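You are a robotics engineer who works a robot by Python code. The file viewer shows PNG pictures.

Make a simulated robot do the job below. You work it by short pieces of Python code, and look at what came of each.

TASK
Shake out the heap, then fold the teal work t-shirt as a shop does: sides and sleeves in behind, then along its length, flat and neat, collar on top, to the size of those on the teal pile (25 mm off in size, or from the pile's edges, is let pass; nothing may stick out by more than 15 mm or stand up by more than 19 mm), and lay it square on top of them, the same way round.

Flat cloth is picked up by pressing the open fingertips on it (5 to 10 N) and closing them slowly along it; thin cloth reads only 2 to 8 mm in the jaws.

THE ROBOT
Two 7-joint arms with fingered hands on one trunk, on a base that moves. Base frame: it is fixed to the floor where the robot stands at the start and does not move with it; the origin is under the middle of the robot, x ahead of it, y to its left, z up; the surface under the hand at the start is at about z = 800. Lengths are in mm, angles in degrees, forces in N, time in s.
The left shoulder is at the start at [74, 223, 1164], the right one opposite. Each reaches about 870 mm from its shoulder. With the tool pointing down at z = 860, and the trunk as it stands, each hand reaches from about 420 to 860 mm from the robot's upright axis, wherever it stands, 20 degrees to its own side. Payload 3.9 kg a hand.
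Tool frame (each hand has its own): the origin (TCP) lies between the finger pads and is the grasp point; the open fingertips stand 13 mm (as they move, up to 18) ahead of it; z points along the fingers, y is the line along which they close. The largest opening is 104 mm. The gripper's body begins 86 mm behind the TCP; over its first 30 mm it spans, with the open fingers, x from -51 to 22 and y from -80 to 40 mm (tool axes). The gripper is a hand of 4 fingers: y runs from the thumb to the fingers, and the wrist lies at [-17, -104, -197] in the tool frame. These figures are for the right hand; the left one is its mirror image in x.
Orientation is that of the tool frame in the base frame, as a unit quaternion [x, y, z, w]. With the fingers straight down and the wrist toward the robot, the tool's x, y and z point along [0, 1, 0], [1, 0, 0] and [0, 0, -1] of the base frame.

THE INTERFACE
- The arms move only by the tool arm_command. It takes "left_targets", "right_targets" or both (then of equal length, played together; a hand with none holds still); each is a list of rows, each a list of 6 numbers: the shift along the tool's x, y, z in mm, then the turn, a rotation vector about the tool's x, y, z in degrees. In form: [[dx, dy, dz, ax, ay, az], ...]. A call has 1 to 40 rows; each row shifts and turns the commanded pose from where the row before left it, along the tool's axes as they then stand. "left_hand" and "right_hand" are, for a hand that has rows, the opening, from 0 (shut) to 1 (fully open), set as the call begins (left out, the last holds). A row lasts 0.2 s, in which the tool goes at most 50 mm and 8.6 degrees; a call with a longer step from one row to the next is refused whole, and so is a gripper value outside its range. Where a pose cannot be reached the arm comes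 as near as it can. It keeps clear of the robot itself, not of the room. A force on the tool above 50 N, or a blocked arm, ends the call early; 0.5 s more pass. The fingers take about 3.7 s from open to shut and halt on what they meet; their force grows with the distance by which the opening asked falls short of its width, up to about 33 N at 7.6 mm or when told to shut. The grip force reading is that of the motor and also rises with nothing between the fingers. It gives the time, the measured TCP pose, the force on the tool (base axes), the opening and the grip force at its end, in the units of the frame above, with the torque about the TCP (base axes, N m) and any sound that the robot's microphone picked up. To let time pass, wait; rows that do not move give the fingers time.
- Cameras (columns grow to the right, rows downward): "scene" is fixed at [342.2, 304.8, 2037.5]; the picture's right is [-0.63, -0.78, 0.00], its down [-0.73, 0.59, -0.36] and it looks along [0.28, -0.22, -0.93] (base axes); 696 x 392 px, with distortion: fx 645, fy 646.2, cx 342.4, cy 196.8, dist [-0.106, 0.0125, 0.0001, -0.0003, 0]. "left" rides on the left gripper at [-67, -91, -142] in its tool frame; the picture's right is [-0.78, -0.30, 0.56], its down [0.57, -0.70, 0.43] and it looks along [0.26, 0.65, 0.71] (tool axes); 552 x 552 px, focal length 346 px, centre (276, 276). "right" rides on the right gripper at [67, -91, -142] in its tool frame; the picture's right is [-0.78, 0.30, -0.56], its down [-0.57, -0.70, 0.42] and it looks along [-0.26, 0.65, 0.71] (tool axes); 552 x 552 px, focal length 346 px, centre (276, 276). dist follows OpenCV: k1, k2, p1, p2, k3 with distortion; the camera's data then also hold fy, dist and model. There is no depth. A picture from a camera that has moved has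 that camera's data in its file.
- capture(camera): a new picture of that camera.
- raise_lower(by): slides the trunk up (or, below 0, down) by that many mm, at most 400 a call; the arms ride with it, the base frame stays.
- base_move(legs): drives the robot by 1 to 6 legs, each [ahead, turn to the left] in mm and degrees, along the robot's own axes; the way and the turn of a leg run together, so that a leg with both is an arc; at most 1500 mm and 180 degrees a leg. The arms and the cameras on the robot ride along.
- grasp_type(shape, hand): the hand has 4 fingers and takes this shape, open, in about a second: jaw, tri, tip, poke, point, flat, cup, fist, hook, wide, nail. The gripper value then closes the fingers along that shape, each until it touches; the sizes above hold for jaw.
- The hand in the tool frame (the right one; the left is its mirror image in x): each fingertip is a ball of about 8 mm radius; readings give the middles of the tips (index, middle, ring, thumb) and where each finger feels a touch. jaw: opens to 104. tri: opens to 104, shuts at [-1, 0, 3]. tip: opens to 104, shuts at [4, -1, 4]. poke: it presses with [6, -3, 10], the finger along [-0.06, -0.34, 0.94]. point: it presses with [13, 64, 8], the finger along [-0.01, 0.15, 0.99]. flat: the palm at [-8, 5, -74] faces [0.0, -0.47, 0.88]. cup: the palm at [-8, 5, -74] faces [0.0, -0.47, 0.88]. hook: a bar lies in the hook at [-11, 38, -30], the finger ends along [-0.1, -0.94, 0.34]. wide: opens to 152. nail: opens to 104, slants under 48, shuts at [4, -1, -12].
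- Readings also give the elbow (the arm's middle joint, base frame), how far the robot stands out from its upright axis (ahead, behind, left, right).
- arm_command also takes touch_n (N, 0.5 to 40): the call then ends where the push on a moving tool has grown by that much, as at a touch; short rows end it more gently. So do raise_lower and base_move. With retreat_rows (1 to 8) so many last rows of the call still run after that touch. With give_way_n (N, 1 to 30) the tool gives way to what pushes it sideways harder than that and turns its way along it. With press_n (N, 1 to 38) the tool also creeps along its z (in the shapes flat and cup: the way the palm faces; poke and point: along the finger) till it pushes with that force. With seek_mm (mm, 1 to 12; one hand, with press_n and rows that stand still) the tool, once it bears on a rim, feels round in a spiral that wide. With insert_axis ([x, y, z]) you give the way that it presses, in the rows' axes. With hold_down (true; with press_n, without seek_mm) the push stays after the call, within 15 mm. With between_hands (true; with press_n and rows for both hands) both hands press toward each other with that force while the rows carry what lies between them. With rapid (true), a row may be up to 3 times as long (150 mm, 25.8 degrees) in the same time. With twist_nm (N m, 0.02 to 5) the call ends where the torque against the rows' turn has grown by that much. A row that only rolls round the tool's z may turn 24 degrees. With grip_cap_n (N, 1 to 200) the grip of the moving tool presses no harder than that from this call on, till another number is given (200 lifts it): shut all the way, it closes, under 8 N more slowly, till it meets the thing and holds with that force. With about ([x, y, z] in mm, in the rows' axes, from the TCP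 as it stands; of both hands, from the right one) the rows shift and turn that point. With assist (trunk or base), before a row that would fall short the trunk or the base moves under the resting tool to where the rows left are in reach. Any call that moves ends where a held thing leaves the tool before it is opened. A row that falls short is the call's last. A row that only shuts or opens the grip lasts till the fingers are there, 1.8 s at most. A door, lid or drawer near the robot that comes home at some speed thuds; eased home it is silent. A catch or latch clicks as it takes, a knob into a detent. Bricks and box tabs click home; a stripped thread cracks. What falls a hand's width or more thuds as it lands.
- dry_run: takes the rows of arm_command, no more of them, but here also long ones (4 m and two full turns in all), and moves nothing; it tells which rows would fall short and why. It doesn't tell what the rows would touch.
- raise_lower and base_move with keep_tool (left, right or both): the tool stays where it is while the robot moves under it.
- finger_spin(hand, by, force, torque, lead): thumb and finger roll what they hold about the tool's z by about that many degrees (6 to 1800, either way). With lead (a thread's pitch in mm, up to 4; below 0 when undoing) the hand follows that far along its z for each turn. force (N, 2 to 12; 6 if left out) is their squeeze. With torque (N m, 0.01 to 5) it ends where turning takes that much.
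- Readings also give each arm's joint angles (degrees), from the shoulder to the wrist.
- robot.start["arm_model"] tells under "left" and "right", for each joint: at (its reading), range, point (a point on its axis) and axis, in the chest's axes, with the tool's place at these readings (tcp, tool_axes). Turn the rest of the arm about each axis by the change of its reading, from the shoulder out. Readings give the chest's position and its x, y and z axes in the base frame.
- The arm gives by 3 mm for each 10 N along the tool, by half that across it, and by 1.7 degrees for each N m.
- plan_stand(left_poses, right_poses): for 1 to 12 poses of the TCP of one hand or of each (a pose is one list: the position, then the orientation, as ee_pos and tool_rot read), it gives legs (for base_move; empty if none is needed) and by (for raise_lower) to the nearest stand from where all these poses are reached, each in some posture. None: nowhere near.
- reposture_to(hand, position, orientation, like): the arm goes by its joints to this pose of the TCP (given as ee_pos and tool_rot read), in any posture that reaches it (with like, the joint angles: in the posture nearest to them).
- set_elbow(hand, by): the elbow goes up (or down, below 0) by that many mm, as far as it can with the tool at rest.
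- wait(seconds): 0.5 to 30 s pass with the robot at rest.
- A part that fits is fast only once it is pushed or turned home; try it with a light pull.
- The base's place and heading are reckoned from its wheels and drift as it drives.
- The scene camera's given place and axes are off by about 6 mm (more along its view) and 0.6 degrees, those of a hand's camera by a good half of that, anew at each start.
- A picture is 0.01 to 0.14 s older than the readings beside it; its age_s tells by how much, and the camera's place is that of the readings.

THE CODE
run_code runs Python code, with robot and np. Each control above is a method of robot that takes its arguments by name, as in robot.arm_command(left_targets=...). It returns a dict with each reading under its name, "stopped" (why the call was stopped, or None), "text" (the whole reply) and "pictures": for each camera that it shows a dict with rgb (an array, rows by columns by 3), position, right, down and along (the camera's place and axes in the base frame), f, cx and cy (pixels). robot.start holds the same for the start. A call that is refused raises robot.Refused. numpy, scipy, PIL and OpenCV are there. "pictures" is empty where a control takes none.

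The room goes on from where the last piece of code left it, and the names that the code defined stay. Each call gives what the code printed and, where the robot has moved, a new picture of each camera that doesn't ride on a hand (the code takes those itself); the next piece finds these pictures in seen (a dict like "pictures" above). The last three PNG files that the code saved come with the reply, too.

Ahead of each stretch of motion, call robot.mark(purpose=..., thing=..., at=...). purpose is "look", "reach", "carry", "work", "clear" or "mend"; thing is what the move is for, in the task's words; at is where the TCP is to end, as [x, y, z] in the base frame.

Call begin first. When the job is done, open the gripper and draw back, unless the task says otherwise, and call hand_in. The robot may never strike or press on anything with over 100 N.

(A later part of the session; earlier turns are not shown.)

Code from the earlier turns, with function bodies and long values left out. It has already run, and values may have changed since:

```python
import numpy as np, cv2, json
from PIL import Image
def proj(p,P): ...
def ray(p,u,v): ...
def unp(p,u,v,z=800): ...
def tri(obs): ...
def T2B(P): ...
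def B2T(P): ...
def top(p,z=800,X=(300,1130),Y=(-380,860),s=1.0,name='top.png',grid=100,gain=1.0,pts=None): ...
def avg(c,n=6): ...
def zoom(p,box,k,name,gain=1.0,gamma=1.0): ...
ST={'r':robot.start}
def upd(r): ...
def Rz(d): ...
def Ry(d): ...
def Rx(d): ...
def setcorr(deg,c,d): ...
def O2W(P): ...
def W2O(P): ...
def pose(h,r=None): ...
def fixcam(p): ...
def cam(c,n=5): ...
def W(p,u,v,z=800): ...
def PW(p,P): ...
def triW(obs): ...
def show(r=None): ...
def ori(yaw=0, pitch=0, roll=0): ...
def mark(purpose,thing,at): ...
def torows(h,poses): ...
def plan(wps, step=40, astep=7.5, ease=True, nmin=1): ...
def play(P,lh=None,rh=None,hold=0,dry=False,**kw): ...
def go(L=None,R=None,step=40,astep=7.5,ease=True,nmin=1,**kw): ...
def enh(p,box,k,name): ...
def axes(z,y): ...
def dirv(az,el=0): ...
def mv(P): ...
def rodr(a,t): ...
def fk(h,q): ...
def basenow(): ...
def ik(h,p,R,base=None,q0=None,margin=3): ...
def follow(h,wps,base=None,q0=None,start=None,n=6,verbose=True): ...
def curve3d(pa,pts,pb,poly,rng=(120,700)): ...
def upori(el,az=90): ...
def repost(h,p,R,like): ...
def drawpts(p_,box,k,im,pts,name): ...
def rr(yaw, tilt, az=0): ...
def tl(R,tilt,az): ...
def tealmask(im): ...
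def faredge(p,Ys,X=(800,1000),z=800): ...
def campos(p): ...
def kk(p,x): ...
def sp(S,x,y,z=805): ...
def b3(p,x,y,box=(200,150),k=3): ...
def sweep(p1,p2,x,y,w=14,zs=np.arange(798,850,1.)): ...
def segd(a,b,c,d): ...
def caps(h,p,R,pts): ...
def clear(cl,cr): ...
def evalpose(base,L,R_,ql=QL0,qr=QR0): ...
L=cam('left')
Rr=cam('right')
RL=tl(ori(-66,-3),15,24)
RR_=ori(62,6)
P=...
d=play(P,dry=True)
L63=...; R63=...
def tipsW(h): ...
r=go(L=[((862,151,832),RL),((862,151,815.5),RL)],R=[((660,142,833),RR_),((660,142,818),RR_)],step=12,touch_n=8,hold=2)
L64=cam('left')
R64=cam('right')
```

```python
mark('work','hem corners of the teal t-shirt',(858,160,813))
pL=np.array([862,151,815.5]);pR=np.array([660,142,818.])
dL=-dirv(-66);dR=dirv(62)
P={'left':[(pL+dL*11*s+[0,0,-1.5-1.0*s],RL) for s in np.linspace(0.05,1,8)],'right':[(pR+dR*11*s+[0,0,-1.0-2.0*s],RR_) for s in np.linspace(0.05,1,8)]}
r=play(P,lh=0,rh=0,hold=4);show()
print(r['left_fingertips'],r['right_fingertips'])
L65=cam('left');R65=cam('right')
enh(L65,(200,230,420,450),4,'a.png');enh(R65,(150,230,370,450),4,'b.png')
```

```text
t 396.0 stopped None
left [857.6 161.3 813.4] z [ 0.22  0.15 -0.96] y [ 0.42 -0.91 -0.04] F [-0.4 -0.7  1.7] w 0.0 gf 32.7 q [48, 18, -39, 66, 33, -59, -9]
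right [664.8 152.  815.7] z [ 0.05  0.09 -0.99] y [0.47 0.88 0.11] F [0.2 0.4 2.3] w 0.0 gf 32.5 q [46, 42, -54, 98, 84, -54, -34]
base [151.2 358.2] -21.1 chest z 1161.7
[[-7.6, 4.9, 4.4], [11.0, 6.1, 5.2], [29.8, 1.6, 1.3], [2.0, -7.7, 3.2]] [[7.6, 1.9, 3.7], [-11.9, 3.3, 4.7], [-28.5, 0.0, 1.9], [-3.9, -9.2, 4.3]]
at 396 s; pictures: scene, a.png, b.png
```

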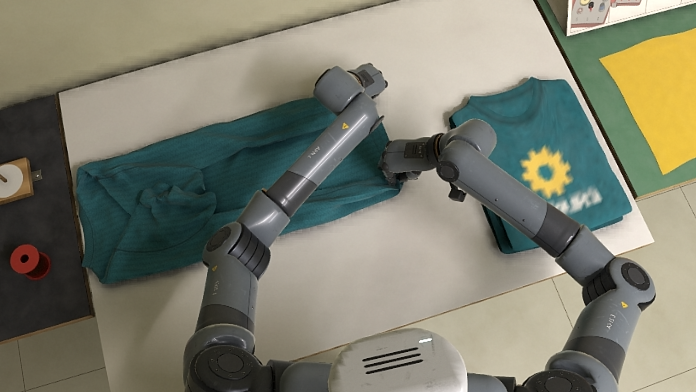

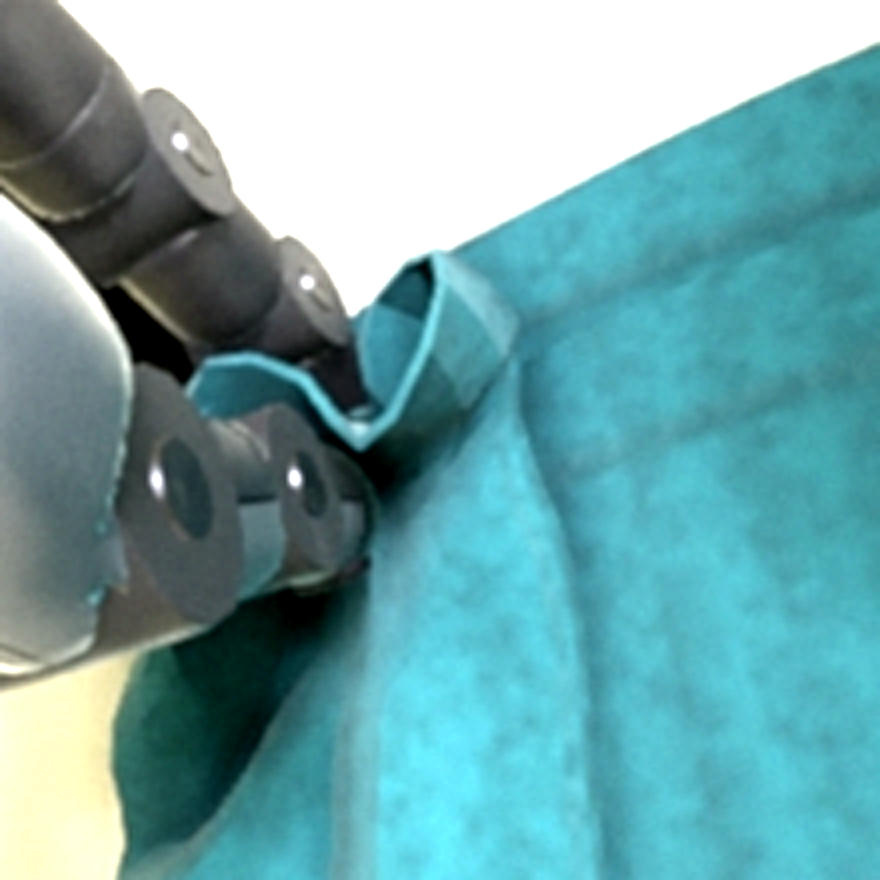

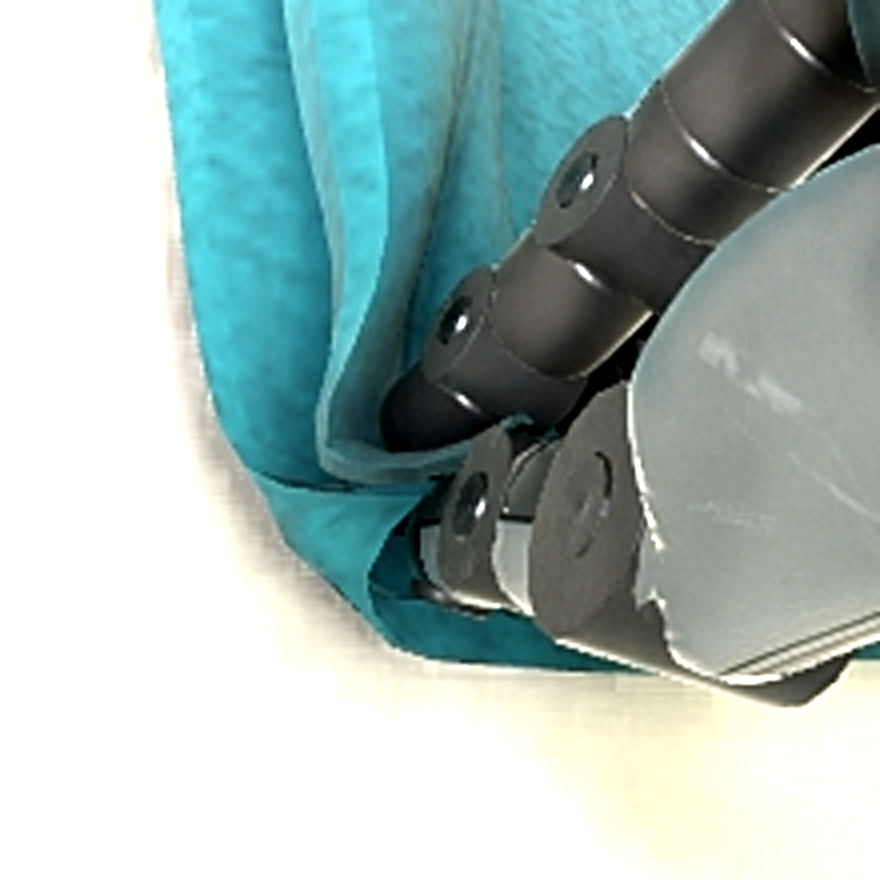

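```python
mark('mend','hem corners of the teal t-shirt',(863,156,816))
RL=tl(ori(-68,0),10,22);RR_=ori(64,4)
P=plan({'left':[((863,157,816),RL)],'right':[((662,149,819),RR_)]},nmin=8)
d=play(P,dry=True)
if 'every row' in d['text']:
    r=play(P,lh=0.44,rh=0.44,hold=2);show()
    print(tipsW('left'));print(tipsW('right'))
    print([k for k in r.keys()])
    L66=cam('left');R66=cam('right')
    enh(L66,(200,230,420,450),4,'a.png');enh(R66,(150,230,370,450),4,'b.png')
```

```text
every row is in reach
left fingertips at the last pose, as now bent (base frame): [[877.0, -160.0, 809.0], [895.0, -161.0, 813.0], [912.0, -155.0, 820.0], [886.0, -147.0, 813.0]]
right fingertips at the last pose, as now bent (base frame): [[690.0, -84.0, 815.0], [703.0, -96.0, 815.0], [713.0, -112.0, 817.0], [689.0, -99.0, 815.0]]
t 398.2 stopped None
left [863.3 156.3 815.8] z [ 0.16  0.07 -0.98] y [ 0.37 -0.93 -0.01] F [-0.1  0.3  0. ] w 46.0 gf 0.1 q [50, 18, -36, 63, 42, -57, -16]
right [662.4 149.5 818.4] z [ 0.03  0.06 -1.  ] y [0.43 0.9  0.07] F [ 0.  -0.3  0.4] w 45.8 gf 0.1 q [47, 42, -54, 98, 85, -57, -36]
base [151.2 358.2] -21.1 chest z 1161.7
[[865.6 124.7 810.4]
 [885.2 131.7 813.6]
 [904.  140.1 820. ]
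 [851.8 186.4 812.8]]
[[666.3 180.6 816.8]
 [686.7 172.5 816.6]
 [703.8 163.9 819.3]
 [647.7 120.9 813.3]]
['stopped', 'text', 'time', 'left_ee_pos', 'left_tool_rot', 'left_wrist_force', 'left_mean force', 'left_wrist_torque', 'left_grip_width', 'left_grip_force', 'left_shape', 'left_fingertips', 'left_joint angles', 'left_elbow', 'right_ee_pos', 'right_tool_rot', 'right_wrist_force', 'right_mean force', 'right_wrist_torque', 'right_grip_width', 'right_grip_force', 'right_shape', 'right_fingertips', 'right_joint angles', 'right_elbow', "left joints allow a turn about the tool's z of", "right joints allow a turn about the tool's z of", 'trunk travel left (down, up)', 'robot x, y, heading', 'stands out', 'chest position', 'chest axes', 'pictures']
at 398 s; pictures: scene, a.png, b.png
```

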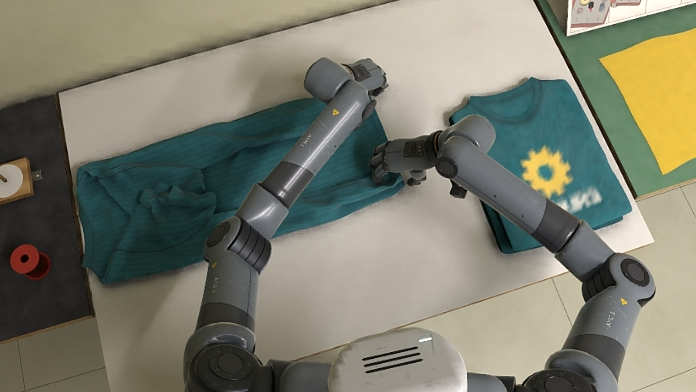

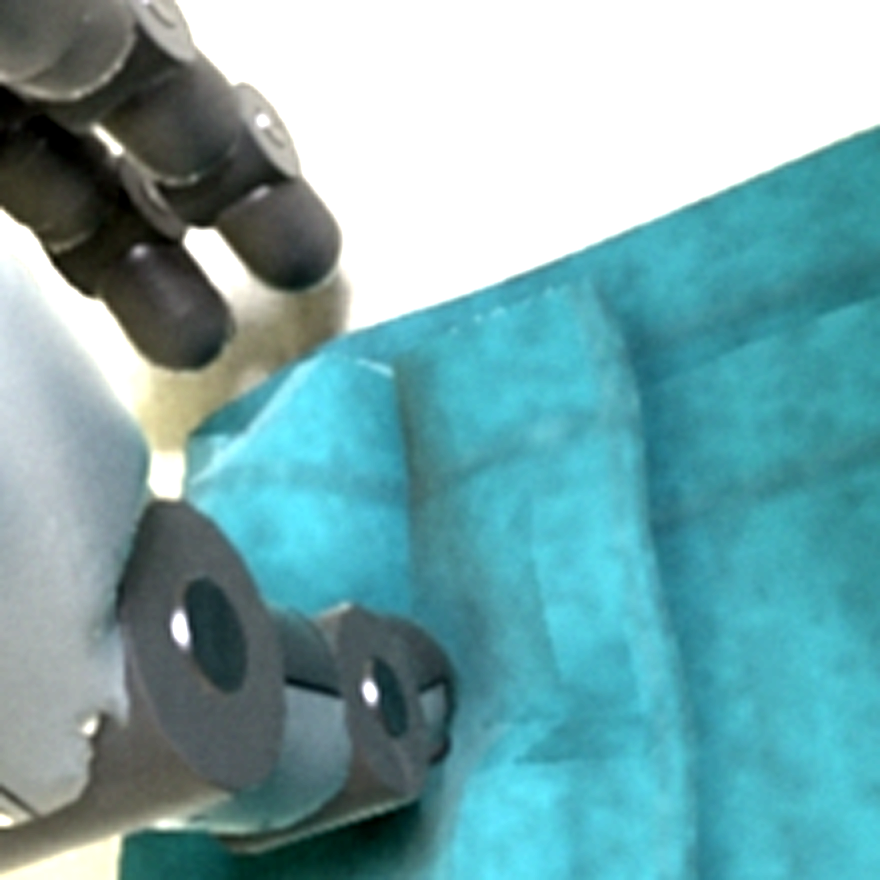

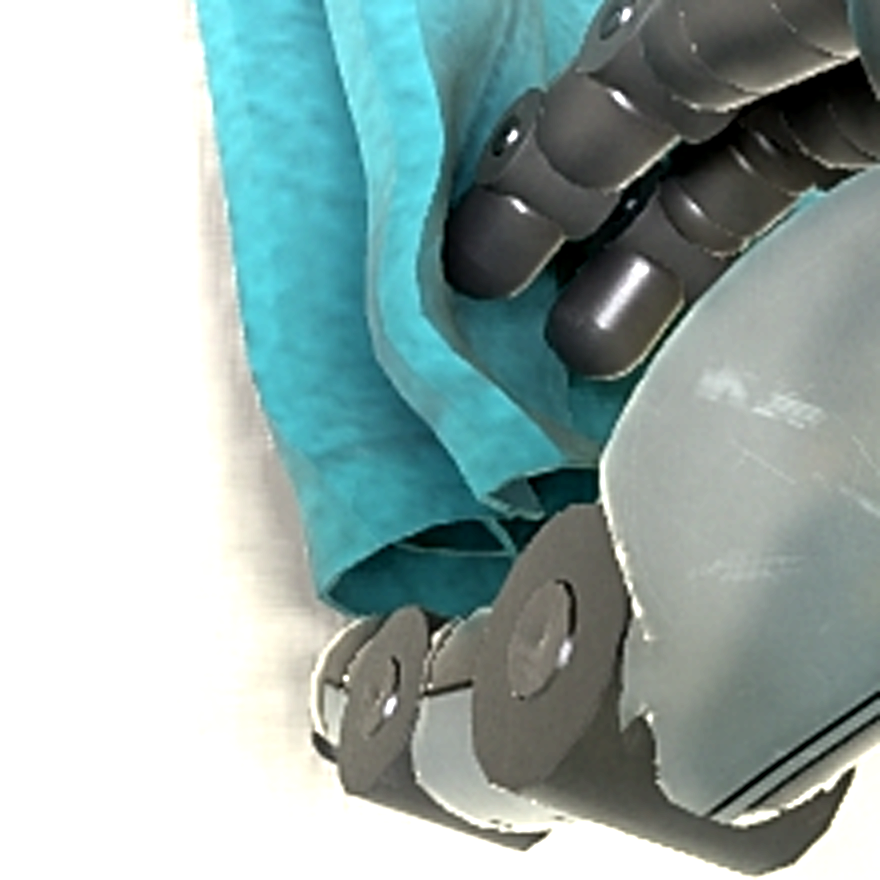

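```python
mark('work','hem corners of the teal t-shirt',(861,173,811))
r=go(L=[((862,166,818),RL),((861,173,815),RL)],R=[((664,159,821),RR_),((666,167,818),RR_)],step=8)
T0={h:(B2T(r[h+'_wrist_force']),B2T(r[h+'_wrist_torque'])) for h in('left','right')}
Z=[[0.]*6]
r=upd(robot.arm_command(left_targets=Z*5,right_targets=Z*5,press_n=7));show()
def cop(h):
    r=ST['r'];F=B2T(r[h+'_wrist_force'])-T0[h][0];T=(B2T(r[h+'_wrist_torque'])-T0[h][1])*1000
    p,R=pose(h);c=np.array([-T[1]/F[2],T[0]/F[2],0]);print(h,'F',F.round(1),'T',T.round(),'cop tool',(R.T@c).round())
cop('left');cop('right')
print(tipsW('left'));print(tipsW('right'))
print(r['text'])
L67=cam('left');R67=cam('right')
enh(L67,(200,230,420,450),4,'a.png');enh(R67,(150,230,370,450),4,'b.png')
```

```text
t 400.9 stopped None
left [860.6 172.7 812.7] z [ 0.16  0.07 -0.98] y [ 0.38 -0.93 -0.  ] F [-1.1 -0.8  7.2] w 44.9 gf 0.1 q [47, 20, -35, 66, 42, -58, -16]
right [665.5 167.1 812.9] z [ 0.04  0.06 -1.  ] y [0.44 0.89 0.07] F [-0.3 -0.8  6.7] w 46.2 gf 0.0 q [47, 40, -56, 97, 82, -56, -33]
base [151.2 358.2] -21.1 chest z 1161.5
left F [-1.2 -0.6  7.1] T [208.  71.  40.] cop tool [  2. -31.   0.]
right F [-0.  -0.5  6.7] T [-203.  135.   10.] cop tool [  5. -36.  -2.]
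[[864.  141.7 807.2]
 [882.7 148.3 810.6]
 [901.5 156.9 817. ]
 [850.2 201.1 810.3]]
[[669.7 198.2 811.1]
 [690.1 189.9 811.2]
 [707.1 181.2 814.1]
 [650.6 138.7 807.8]]
time: 400.9
left_ee_pos: [886.8, -139.1, 812.7]
left_tool_rot: [0.996, 0.012, 0.087, -0.003]
left_wrist_force: [-1.3, -0.3, 7.2]
left_mean force: [-0.85, -0.31, 4.44]
left_wrist_torque: [0.19, -0.01, 0.05]
left_grip_width: 44.9
left_grip_force: 0.1
left_shape: jaw
left_fingertips: [[-9.4, 30.0, 3.8], [10.8, 30.9, 3.9], [32.2, 30.0, 1.2], [0.7, -30.2, 2.7]]
left_joint angles: [47.4, 19.7, -35.0, 66.0, 41.9, -57.8, -15.8]
left_elbow: [707.0, 274.8, 996.1]
right_ee_pos: [702.5, -75.0, 812.9]
right_tool_rot: [0.399, 0.916, 0.029, 0.017]
right_wrist_force: [-0.6, -0.6, 6.7]
right_mean force: [-0.31, -0.51, 3.91]
right_wrist_torque: [-0.13, 0.16, -0.04]
right_grip_width: 46.2
right_grip_force: 0.0
right_shape: jaw
right_fingertips: [[10.0, 29.5, 3.7], [-11.9, 31.1, 3.9], [-31.0, 31.0, 1.1], [0.8, -32.4, 2.9]]
right_touch: [-, -, -, [4.5, -35.4, 13.0]]
right_joint angles: [47.4, 39.9, -55.6, 97.2, 81.5, -55.6, -32.8]
right_elbow: [277.0, -181.8, 1028.0]
left joints allow a turn about the tool's z of: [40.0, -50.0]
right joints allow a turn about the tool's z of: [120.0, -90.0]
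trunk travel left (down, up): [-615.0, 325.0]
robot x, y, heading: [289.5, 286.3, -41.9]
stands out: [800.0, 240.0, 350.0, 430.0]
chest position: [290.9, 285.6, 1161.5]
chest axes: [[0.7439, -0.6683, 0.0017], [0.6683, 0.7439, 0.0005], [-0.0016, 0.0008, 1.0]]
at 401 s; pictures: scene, a.png, b.png
```

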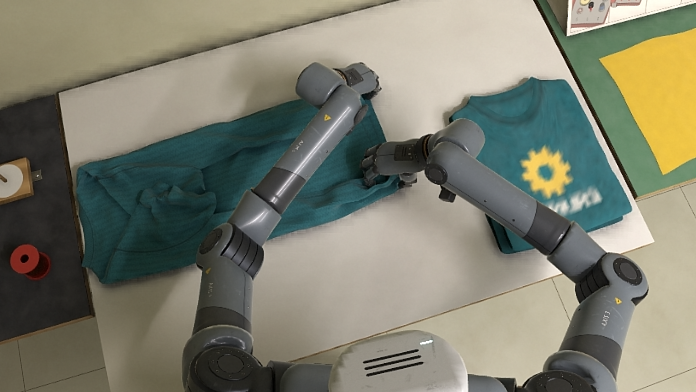

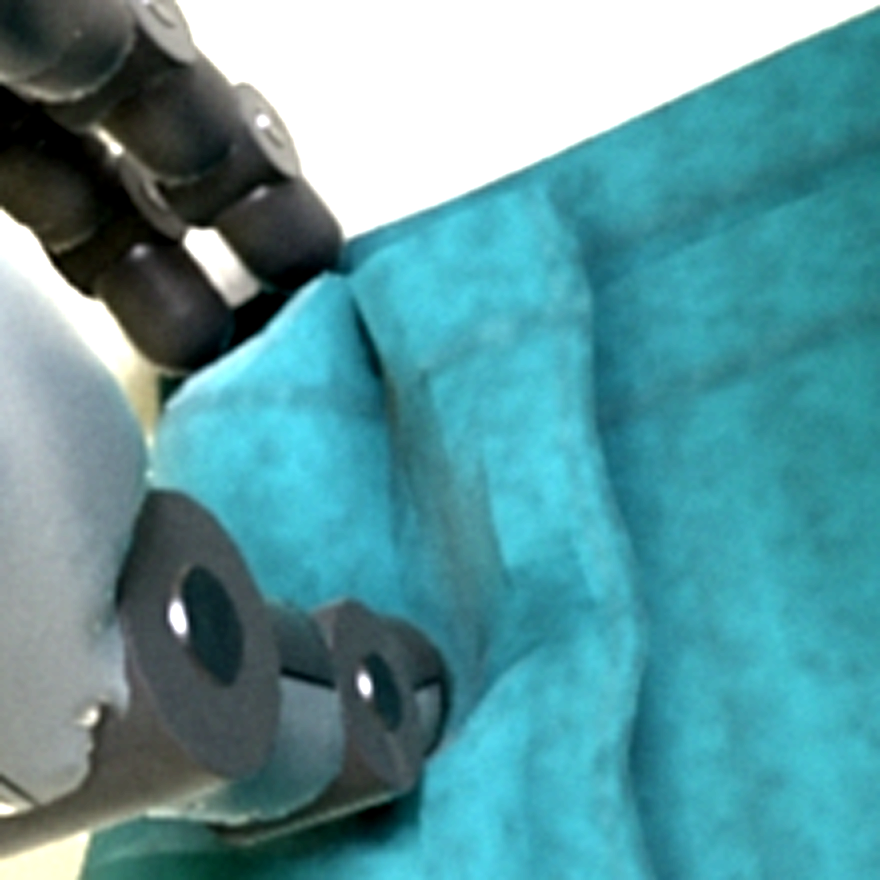

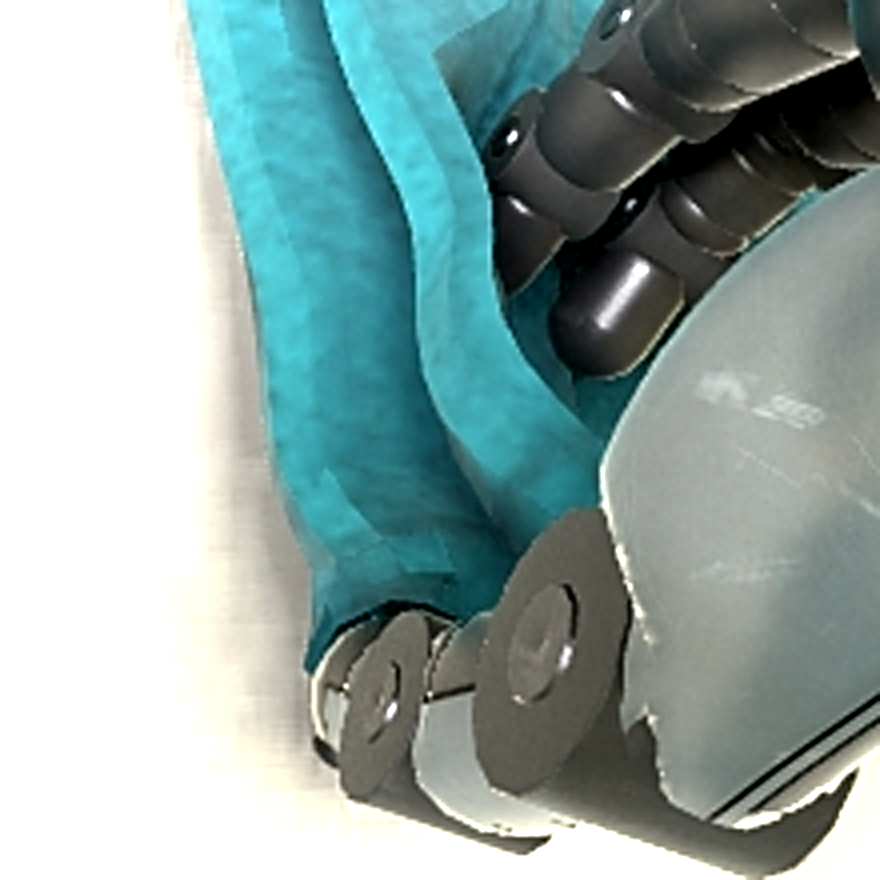

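```python
r=upd(robot.arm_command(left_targets=[[0,0,0.9,1.75,0,0]]*2+Z*3,right_targets=[[0,0,0.55,1.0,0,0]]*2+Z*3,press_n=7));show()
cop('left');cop('right')
print(tipsW('left'));print(tipsW('right'));print(r.get('left_touch'),r.get('right_touch'))
```

```text
t 402.5 stopped None
left [861.1 172.7 813.1] z [ 0.14  0.11 -0.98] y [ 0.38 -0.92 -0.05] F [ 0.1 -0.4  6.8] w 45.4 gf 0.1 q [49, 19, -36, 64, 42, -60, -15]
right [665.9 167.2 812.6] z [ 0.03  0.03 -1.  ] y [0.44 0.9  0.04] F [-1.2 -0.8  8.8] w 44.3 gf 0.1 q [48, 40, -56, 97, 80, -56, -31]
base [151.2 358.2] -21.1 chest z 1161.5
left F [-0.  -0.2  6.7] T [-210.  -39.    0.] cop tool [-6. 31. -3.]
right F [-0.9 -0.6  8.8] T [-136.  237.   40.] cop tool [ 17. -26.  -1.]
[[864.8 141.4 806.1]
 [883.3 148.7 809.6]
 [902.1 157.1 816. ]
 [849.9 203.4 811.4]]
[[670.3 199.7 809.5]
 [690.5 189.9 810. ]
 [707.5 181.2 813. ]
 [651.9 139.9 807.3]]
None [None, None, None, [3.6, -35.7, 13.4]]
at 403 s; pictures: scene
```

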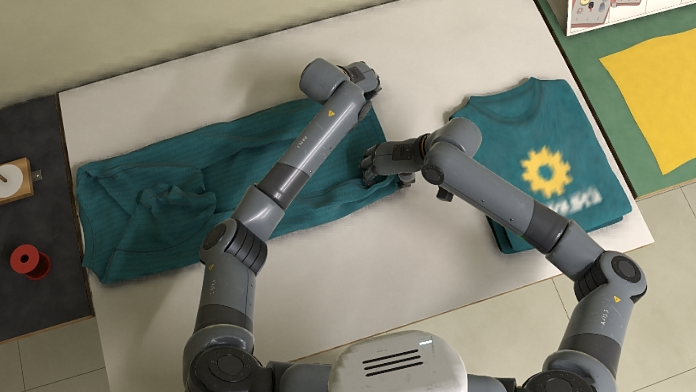

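```python
rl=[[0,-1.0,0,0.35,0,0]]*8+Z*4
rr_=[[0,1.0,0,-0.3,0,0]]*8+Z*4
r=upd(robot.arm_command(left_targets=rl,right_targets=rr_,left_hand=0,right_hand=0,press_n=7));show()
print(r['left_fingertips'],r['right_fingertips']);print(r.get('left_touch'),r.get('right_touch'))
L68=cam('left');R68=cam('right')
enh(L68,(200,230,420,450),4,'a.png');enh(R68,(150,230,370,450),4,'b.png')
```

```text
t 405.4 stopped None
left [858.  180.5 811.8] z [ 0.12  0.16 -0.98] y [ 0.39 -0.91 -0.1 ] F [-1.5 -0.4  6.5] w 0.0 gf 33.4 q [50, 19, -36, 63, 41, -63, -14]
right [669.4 175.2 813.4] z [ 0.05  0.07 -1.  ] y [0.44 0.89 0.08] F [0.6 0.3 7.4] w 0.0 gf 32.3 q [47, 39, -56, 97, 81, -55, -33]
base [151.2 358.2] -21.1 chest z 1161.5
[[-6.7, 4.1, 4.4], [11.2, 3.9, 6.8], [28.4, 1.1, 0.9], [2.4, -12.4, 3.0]] [[6.8, 7.6, 5.7], [-10.6, 5.7, 4.7], [-28.9, 0.3, 0.0], [-1.4, -10.9, 4.5]]
None None
at 408 s; pictures: scene, a.png, b.png
```

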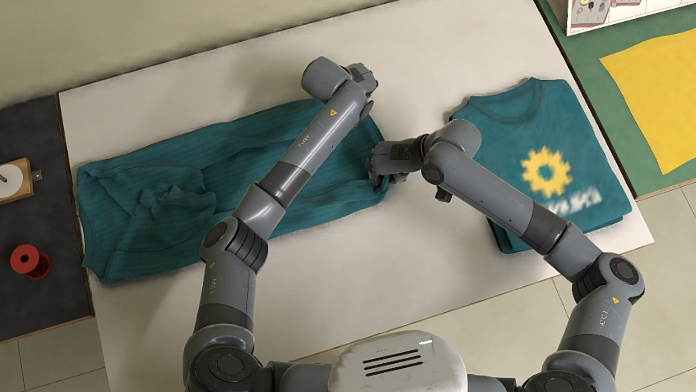

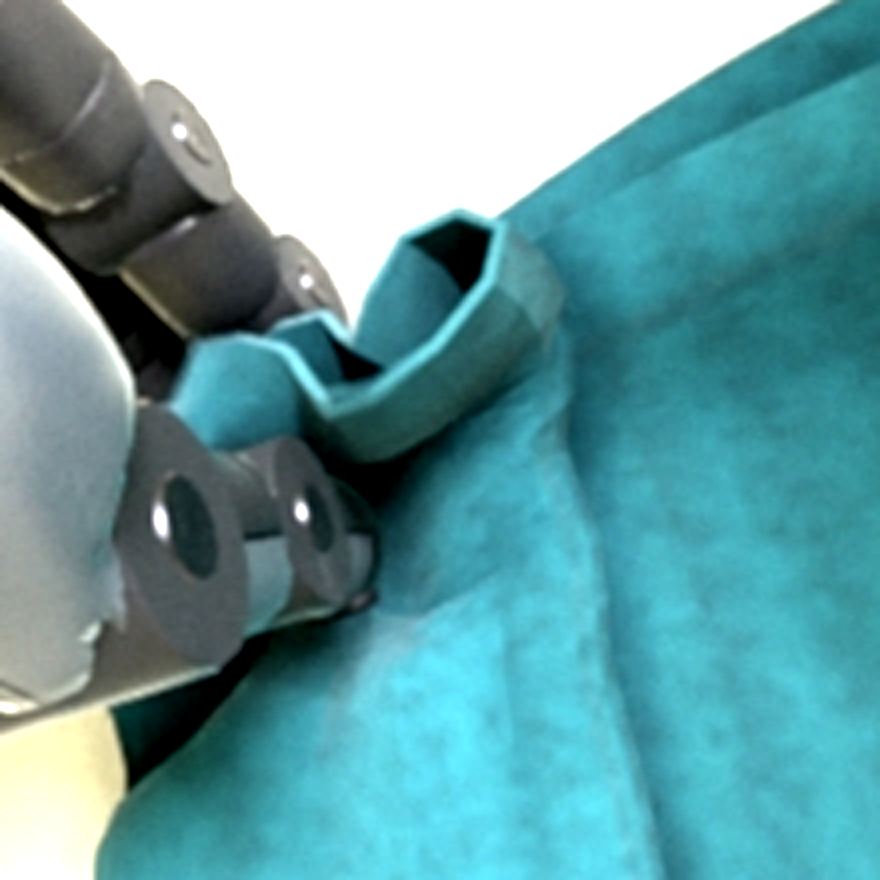

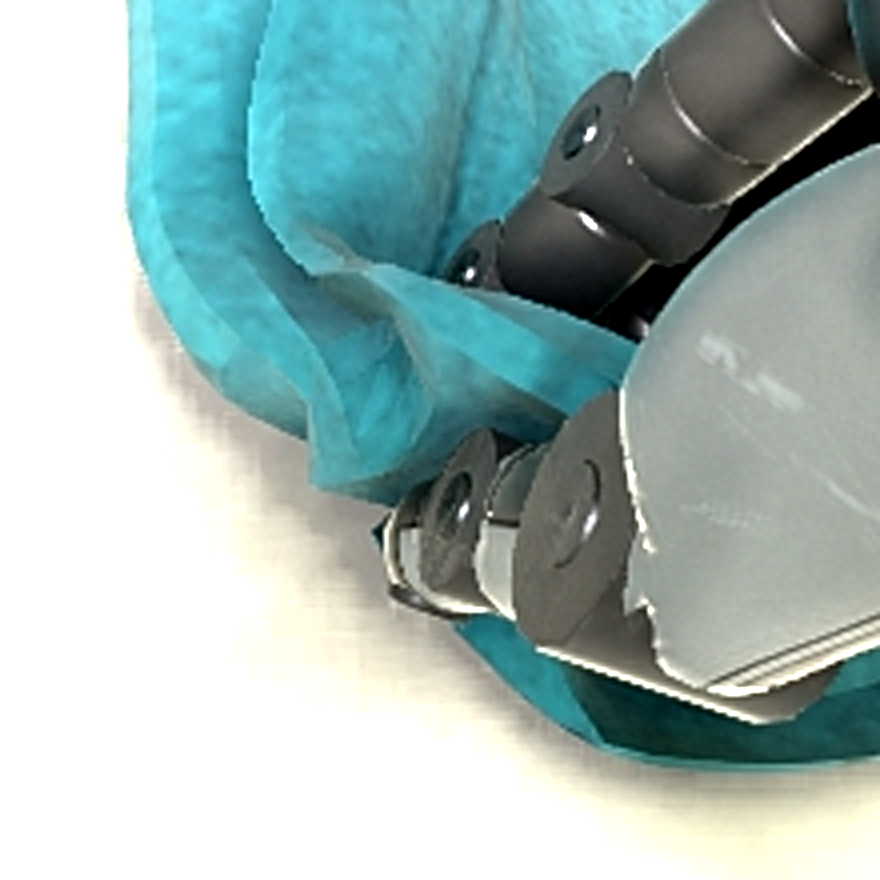

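```python
mark('work','hem of the teal t-shirt',(860,160,865))
pL,RL=pose('left');pR,RR_=pose('right')
r=go(L=[(pL+[1,-5,22],None),(pL+[3,-18,52],None)],R=[(pR+[-1,-5,22],None),(pR+[-3,-14,52],None)],step=14,hold=1);show()
print(r['left_fingertips'],r['right_fingertips'])
L69=cam('left');R69=cam('right');S=cam('scene')
enh(L69,(150,130,552,532),2.2,'a.png');enh(R69,(100,130,552,552),2.2,'b.png');enh(S,(310,50,450,220),6,'c.png')
```

```text
t 409.8 stopped None
left [862.2 162.8 859.1] z [ 0.12  0.17 -0.98] y [ 0.4  -0.91 -0.11] F [-0.2  0.1 -0.5] w 0.0 gf 33.2 q [55, 18, -35, 63, 42, -68, -13]
right [667.5 160.1 860.2] z [ 0.04  0.07 -1.  ] y [0.44 0.89 0.08] F [0.1 0.2 0.2] w 0.0 gf 32.5 q [49, 43, -52, 101, 84, -59, -31]
base [151.2 358.2] -21.1 chest z 1161.5
[[-7.0, 3.0, 3.4], [11.7, 4.9, 6.4], [28.4, 1.1, 0.9], [2.6, -11.1, 2.6]] [[6.8, 7.6, 5.7], [-10.6, 5.7, 4.7], [-28.9, 0.3, 0.0], [-1.4, -10.9, 4.5]]
at 410 s; pictures: scene, a.png, b.png, c.png
```

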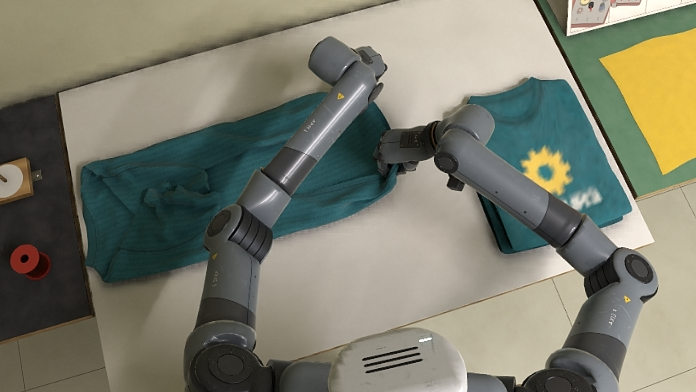

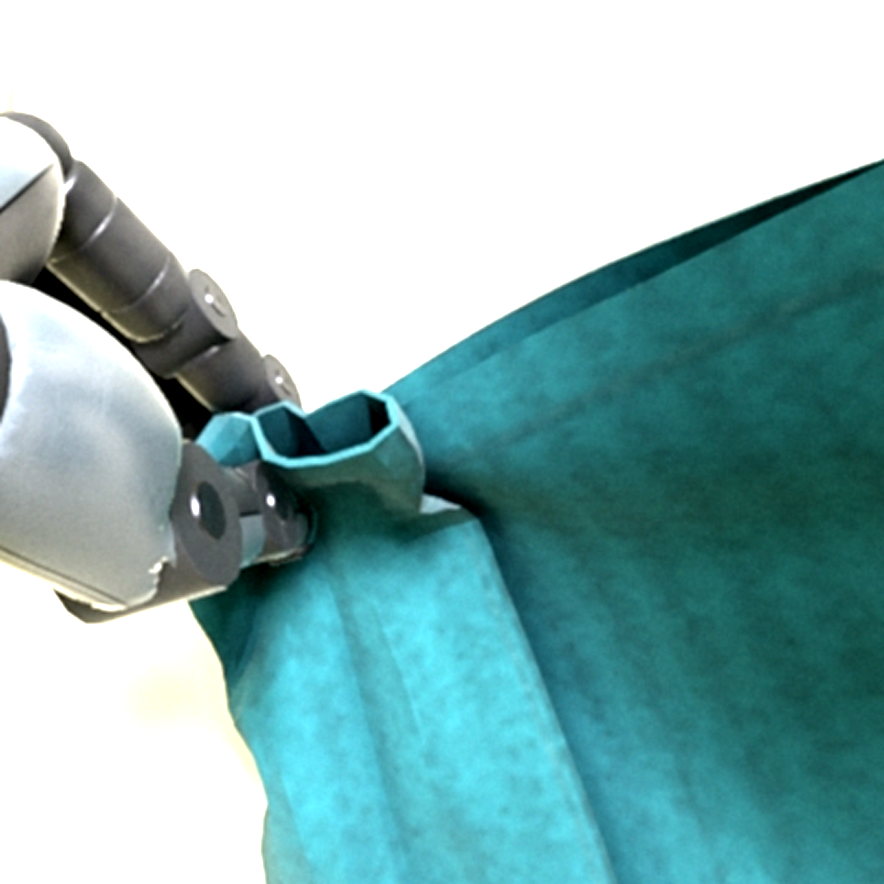

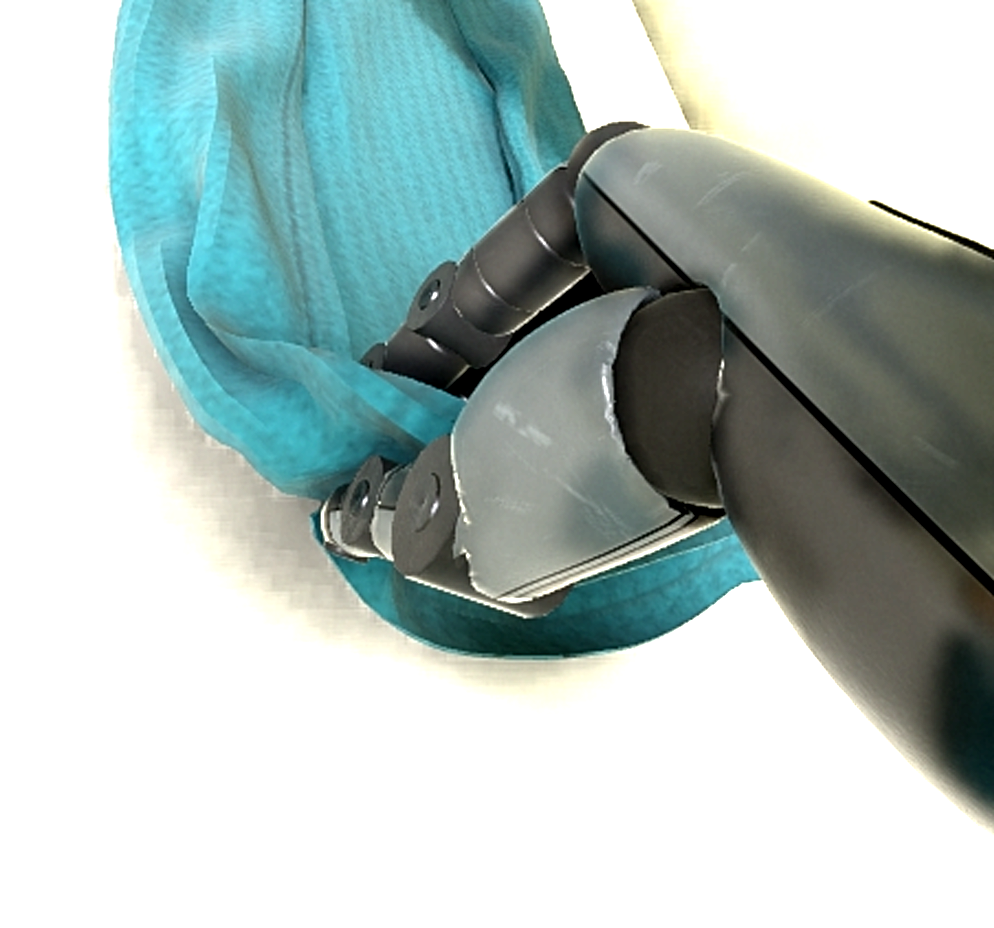

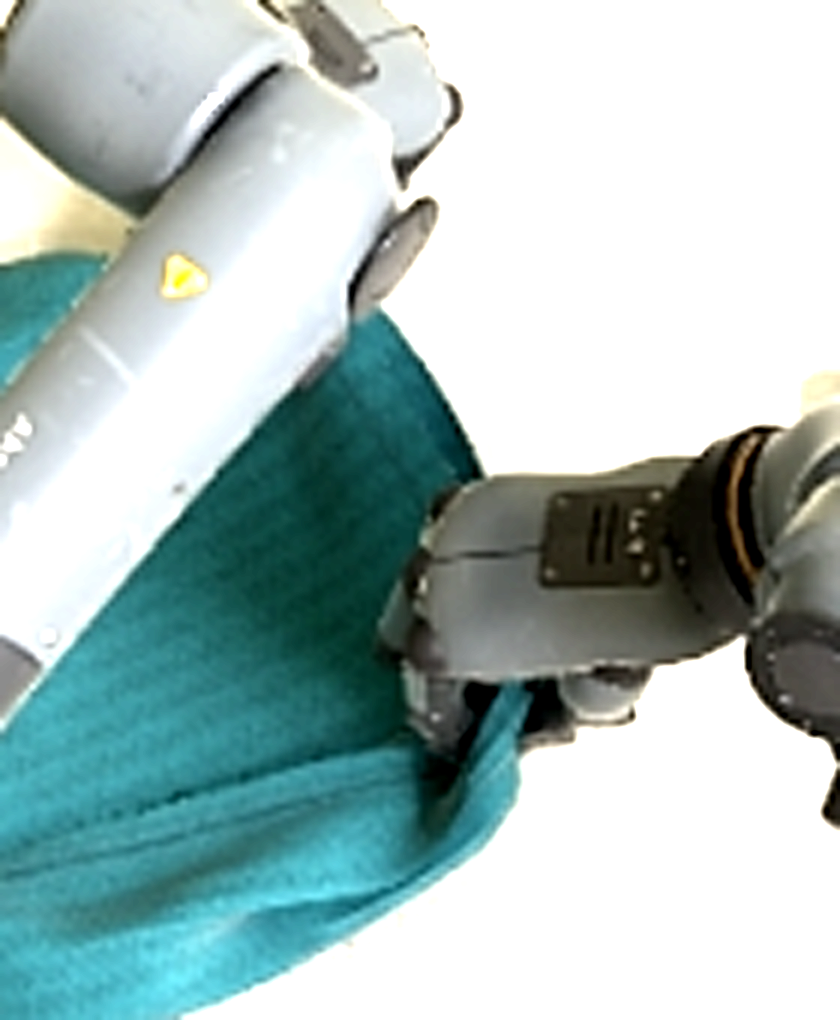

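```python
for uv in [(325,307),(370,277),(423,250),(500,219),(552,203)]:
    print(uv,[W(L69,*uv,z)[:2].round().tolist() for z in (802,820,835,850)])
for uv in [(373.5,102),(383,114),(390.5,129)]:
    print('S',uv,[W(S,*uv,z)[:2].round().tolist() for z in (802,820,835,850)])
for uv in [(270,410),(330,430),(400,420),(445,393)]:
    print('R',uv,[W(R69,*uv,z)[:2].round().tolist() for z in (802,820,835,850)])
Image.fromarray(np.hstack([L69['rgb'],R69['rgb']])).resize((1656,828)).save('c.png')
```

```text
(325, 307) [[865.0, 132.0], [854.0, 138.0], [845.0, 143.0], [836.0, 148.0]]
(370, 277) [[830.0, 122.0], [822.0, 129.0], [816.0, 135.0], [810.0, 140.0]]
(423, 250) [[795.0, 116.0], [791.0, 123.0], [787.0, 130.0], [784.0, 136.0]]
(500, 219) [[755.0, 113.0], [755.0, 121.0], [754.0, 127.0], [754.0, 134.0]]
(552, 203) [[734.0, 114.0], [735.0, 122.0], [736.0, 128.0], [738.0, 135.0]]
S (373.5, 102) [[848.0, 135.0], [839.0, 139.0], [831.0, 142.0], [823.0, 145.0]]
S (383, 114) [[814.0, 125.0], [805.0, 129.0], [798.0, 132.0], [790.0, 136.0]]
S (390.5, 129) [[775.0, 121.0], [767.0, 125.0], [760.0, 129.0], [753.0, 132.0]]
R (270, 410) [[703.0, 140.0], [690.0, 137.0], [679.0, 133.0], [668.0, 130.0]]
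R (330, 430) [[754.0, 127.0], [737.0, 124.0], [722.0, 122.0], [707.0, 120.0]]
R (400, 420) [[841.0, 132.0], [815.0, 129.0], [793.0, 127.0], [771.0, 124.0]]
R (445, 393) [[931.0, 158.0], [897.0, 152.0], [868.0, 148.0], [840.0, 143.0]]
at 410 s; pictures: c.png
```

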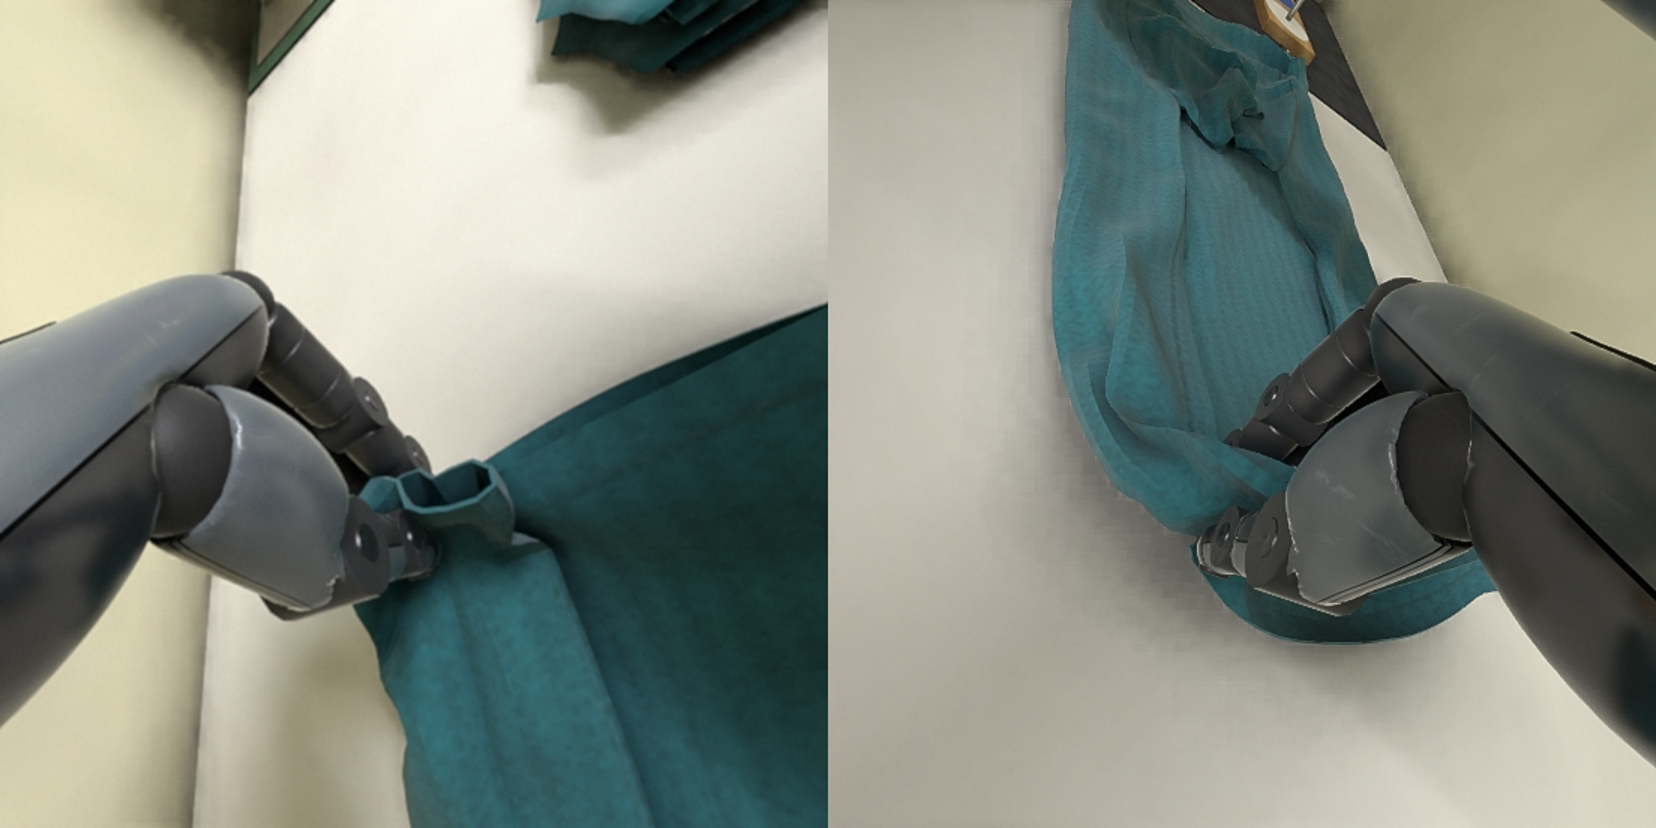

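```python
mark('work','hem of the teal t-shirt',(860,-40,1010))
WL=[((861,105,912),tl(ori(-67,5),12,23)),((860,30,968),tl(ori(-66,18),14,24)),((859,-40,1010),tl(ori(-65,30),15,25))]
WR=[((664,105,912),ori(64,6)),((661,30,968),ori(63,8)),((659,-40,1010),ori(62,10))]
P=plan({'left':WL,'right':WR},step=24)
d=play(P,dry=True)
if 'every row' in d['text']:
    r=play(P,hold=1);show();print(r['left_fingertips'],r['right_fingertips'])
    L70=cam('left');R70=cam('right');S=cam('scene')
    top(S,803,(350,1130),(-380,880),1.0,'a.png',gain=1.3)
    Image.fromarray(np.hstack([L70['rgb'],R70['rgb']])).resize((1656,828)).save('c.png')
```

```text
every row is in reach
left fingertips at the last pose, as now bent (base frame): [[803.0, -342.0, 1007.0], [821.0, -343.0, 1011.0], [837.0, -336.0, 1018.0], [814.0, -328.0, 1003.0]]
right fingertips at the last pose, as now bent (base frame): [[625.0, -256.0, 1007.0], [636.0, -270.0, 1007.0], [643.0, -288.0, 1011.0], [617.0, -274.0, 1005.0]]
t 413.2 stopped None
left [ 858.5  -39.9 1009.7] z [ 0.42 -0.36 -0.83] y [ 0.25 -0.84  0.49] F [-0.8  0.6 -0.6] w 0.0 gf 33.1 q [67, 8, -41, 55, 37, -33, -2]
right [ 660.2  -39.8 1010.2] z [ 0.07  0.15 -0.99] y [0.46 0.87 0.17] F [ 0.2 -0.3  0.3] w 0.0 gf 33.0 q [54, 58, -31, 86, 111, -80, -50]
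base [151.2 358.2] -21.1 chest z 1162.0
[[-7.2, 2.1, 4.0], [11.2, 6.5, 7.2], [28.4, 1.1, 0.9], [5.5, -8.7, 2.3]] [[6.8, 7.6, 5.7], [-11.4, 6.3, 5.5], [-28.9, 0.3, 0.0], [-2.5, -10.8, 4.1]]
at 414 s; pictures: scene, a.png, c.png
```

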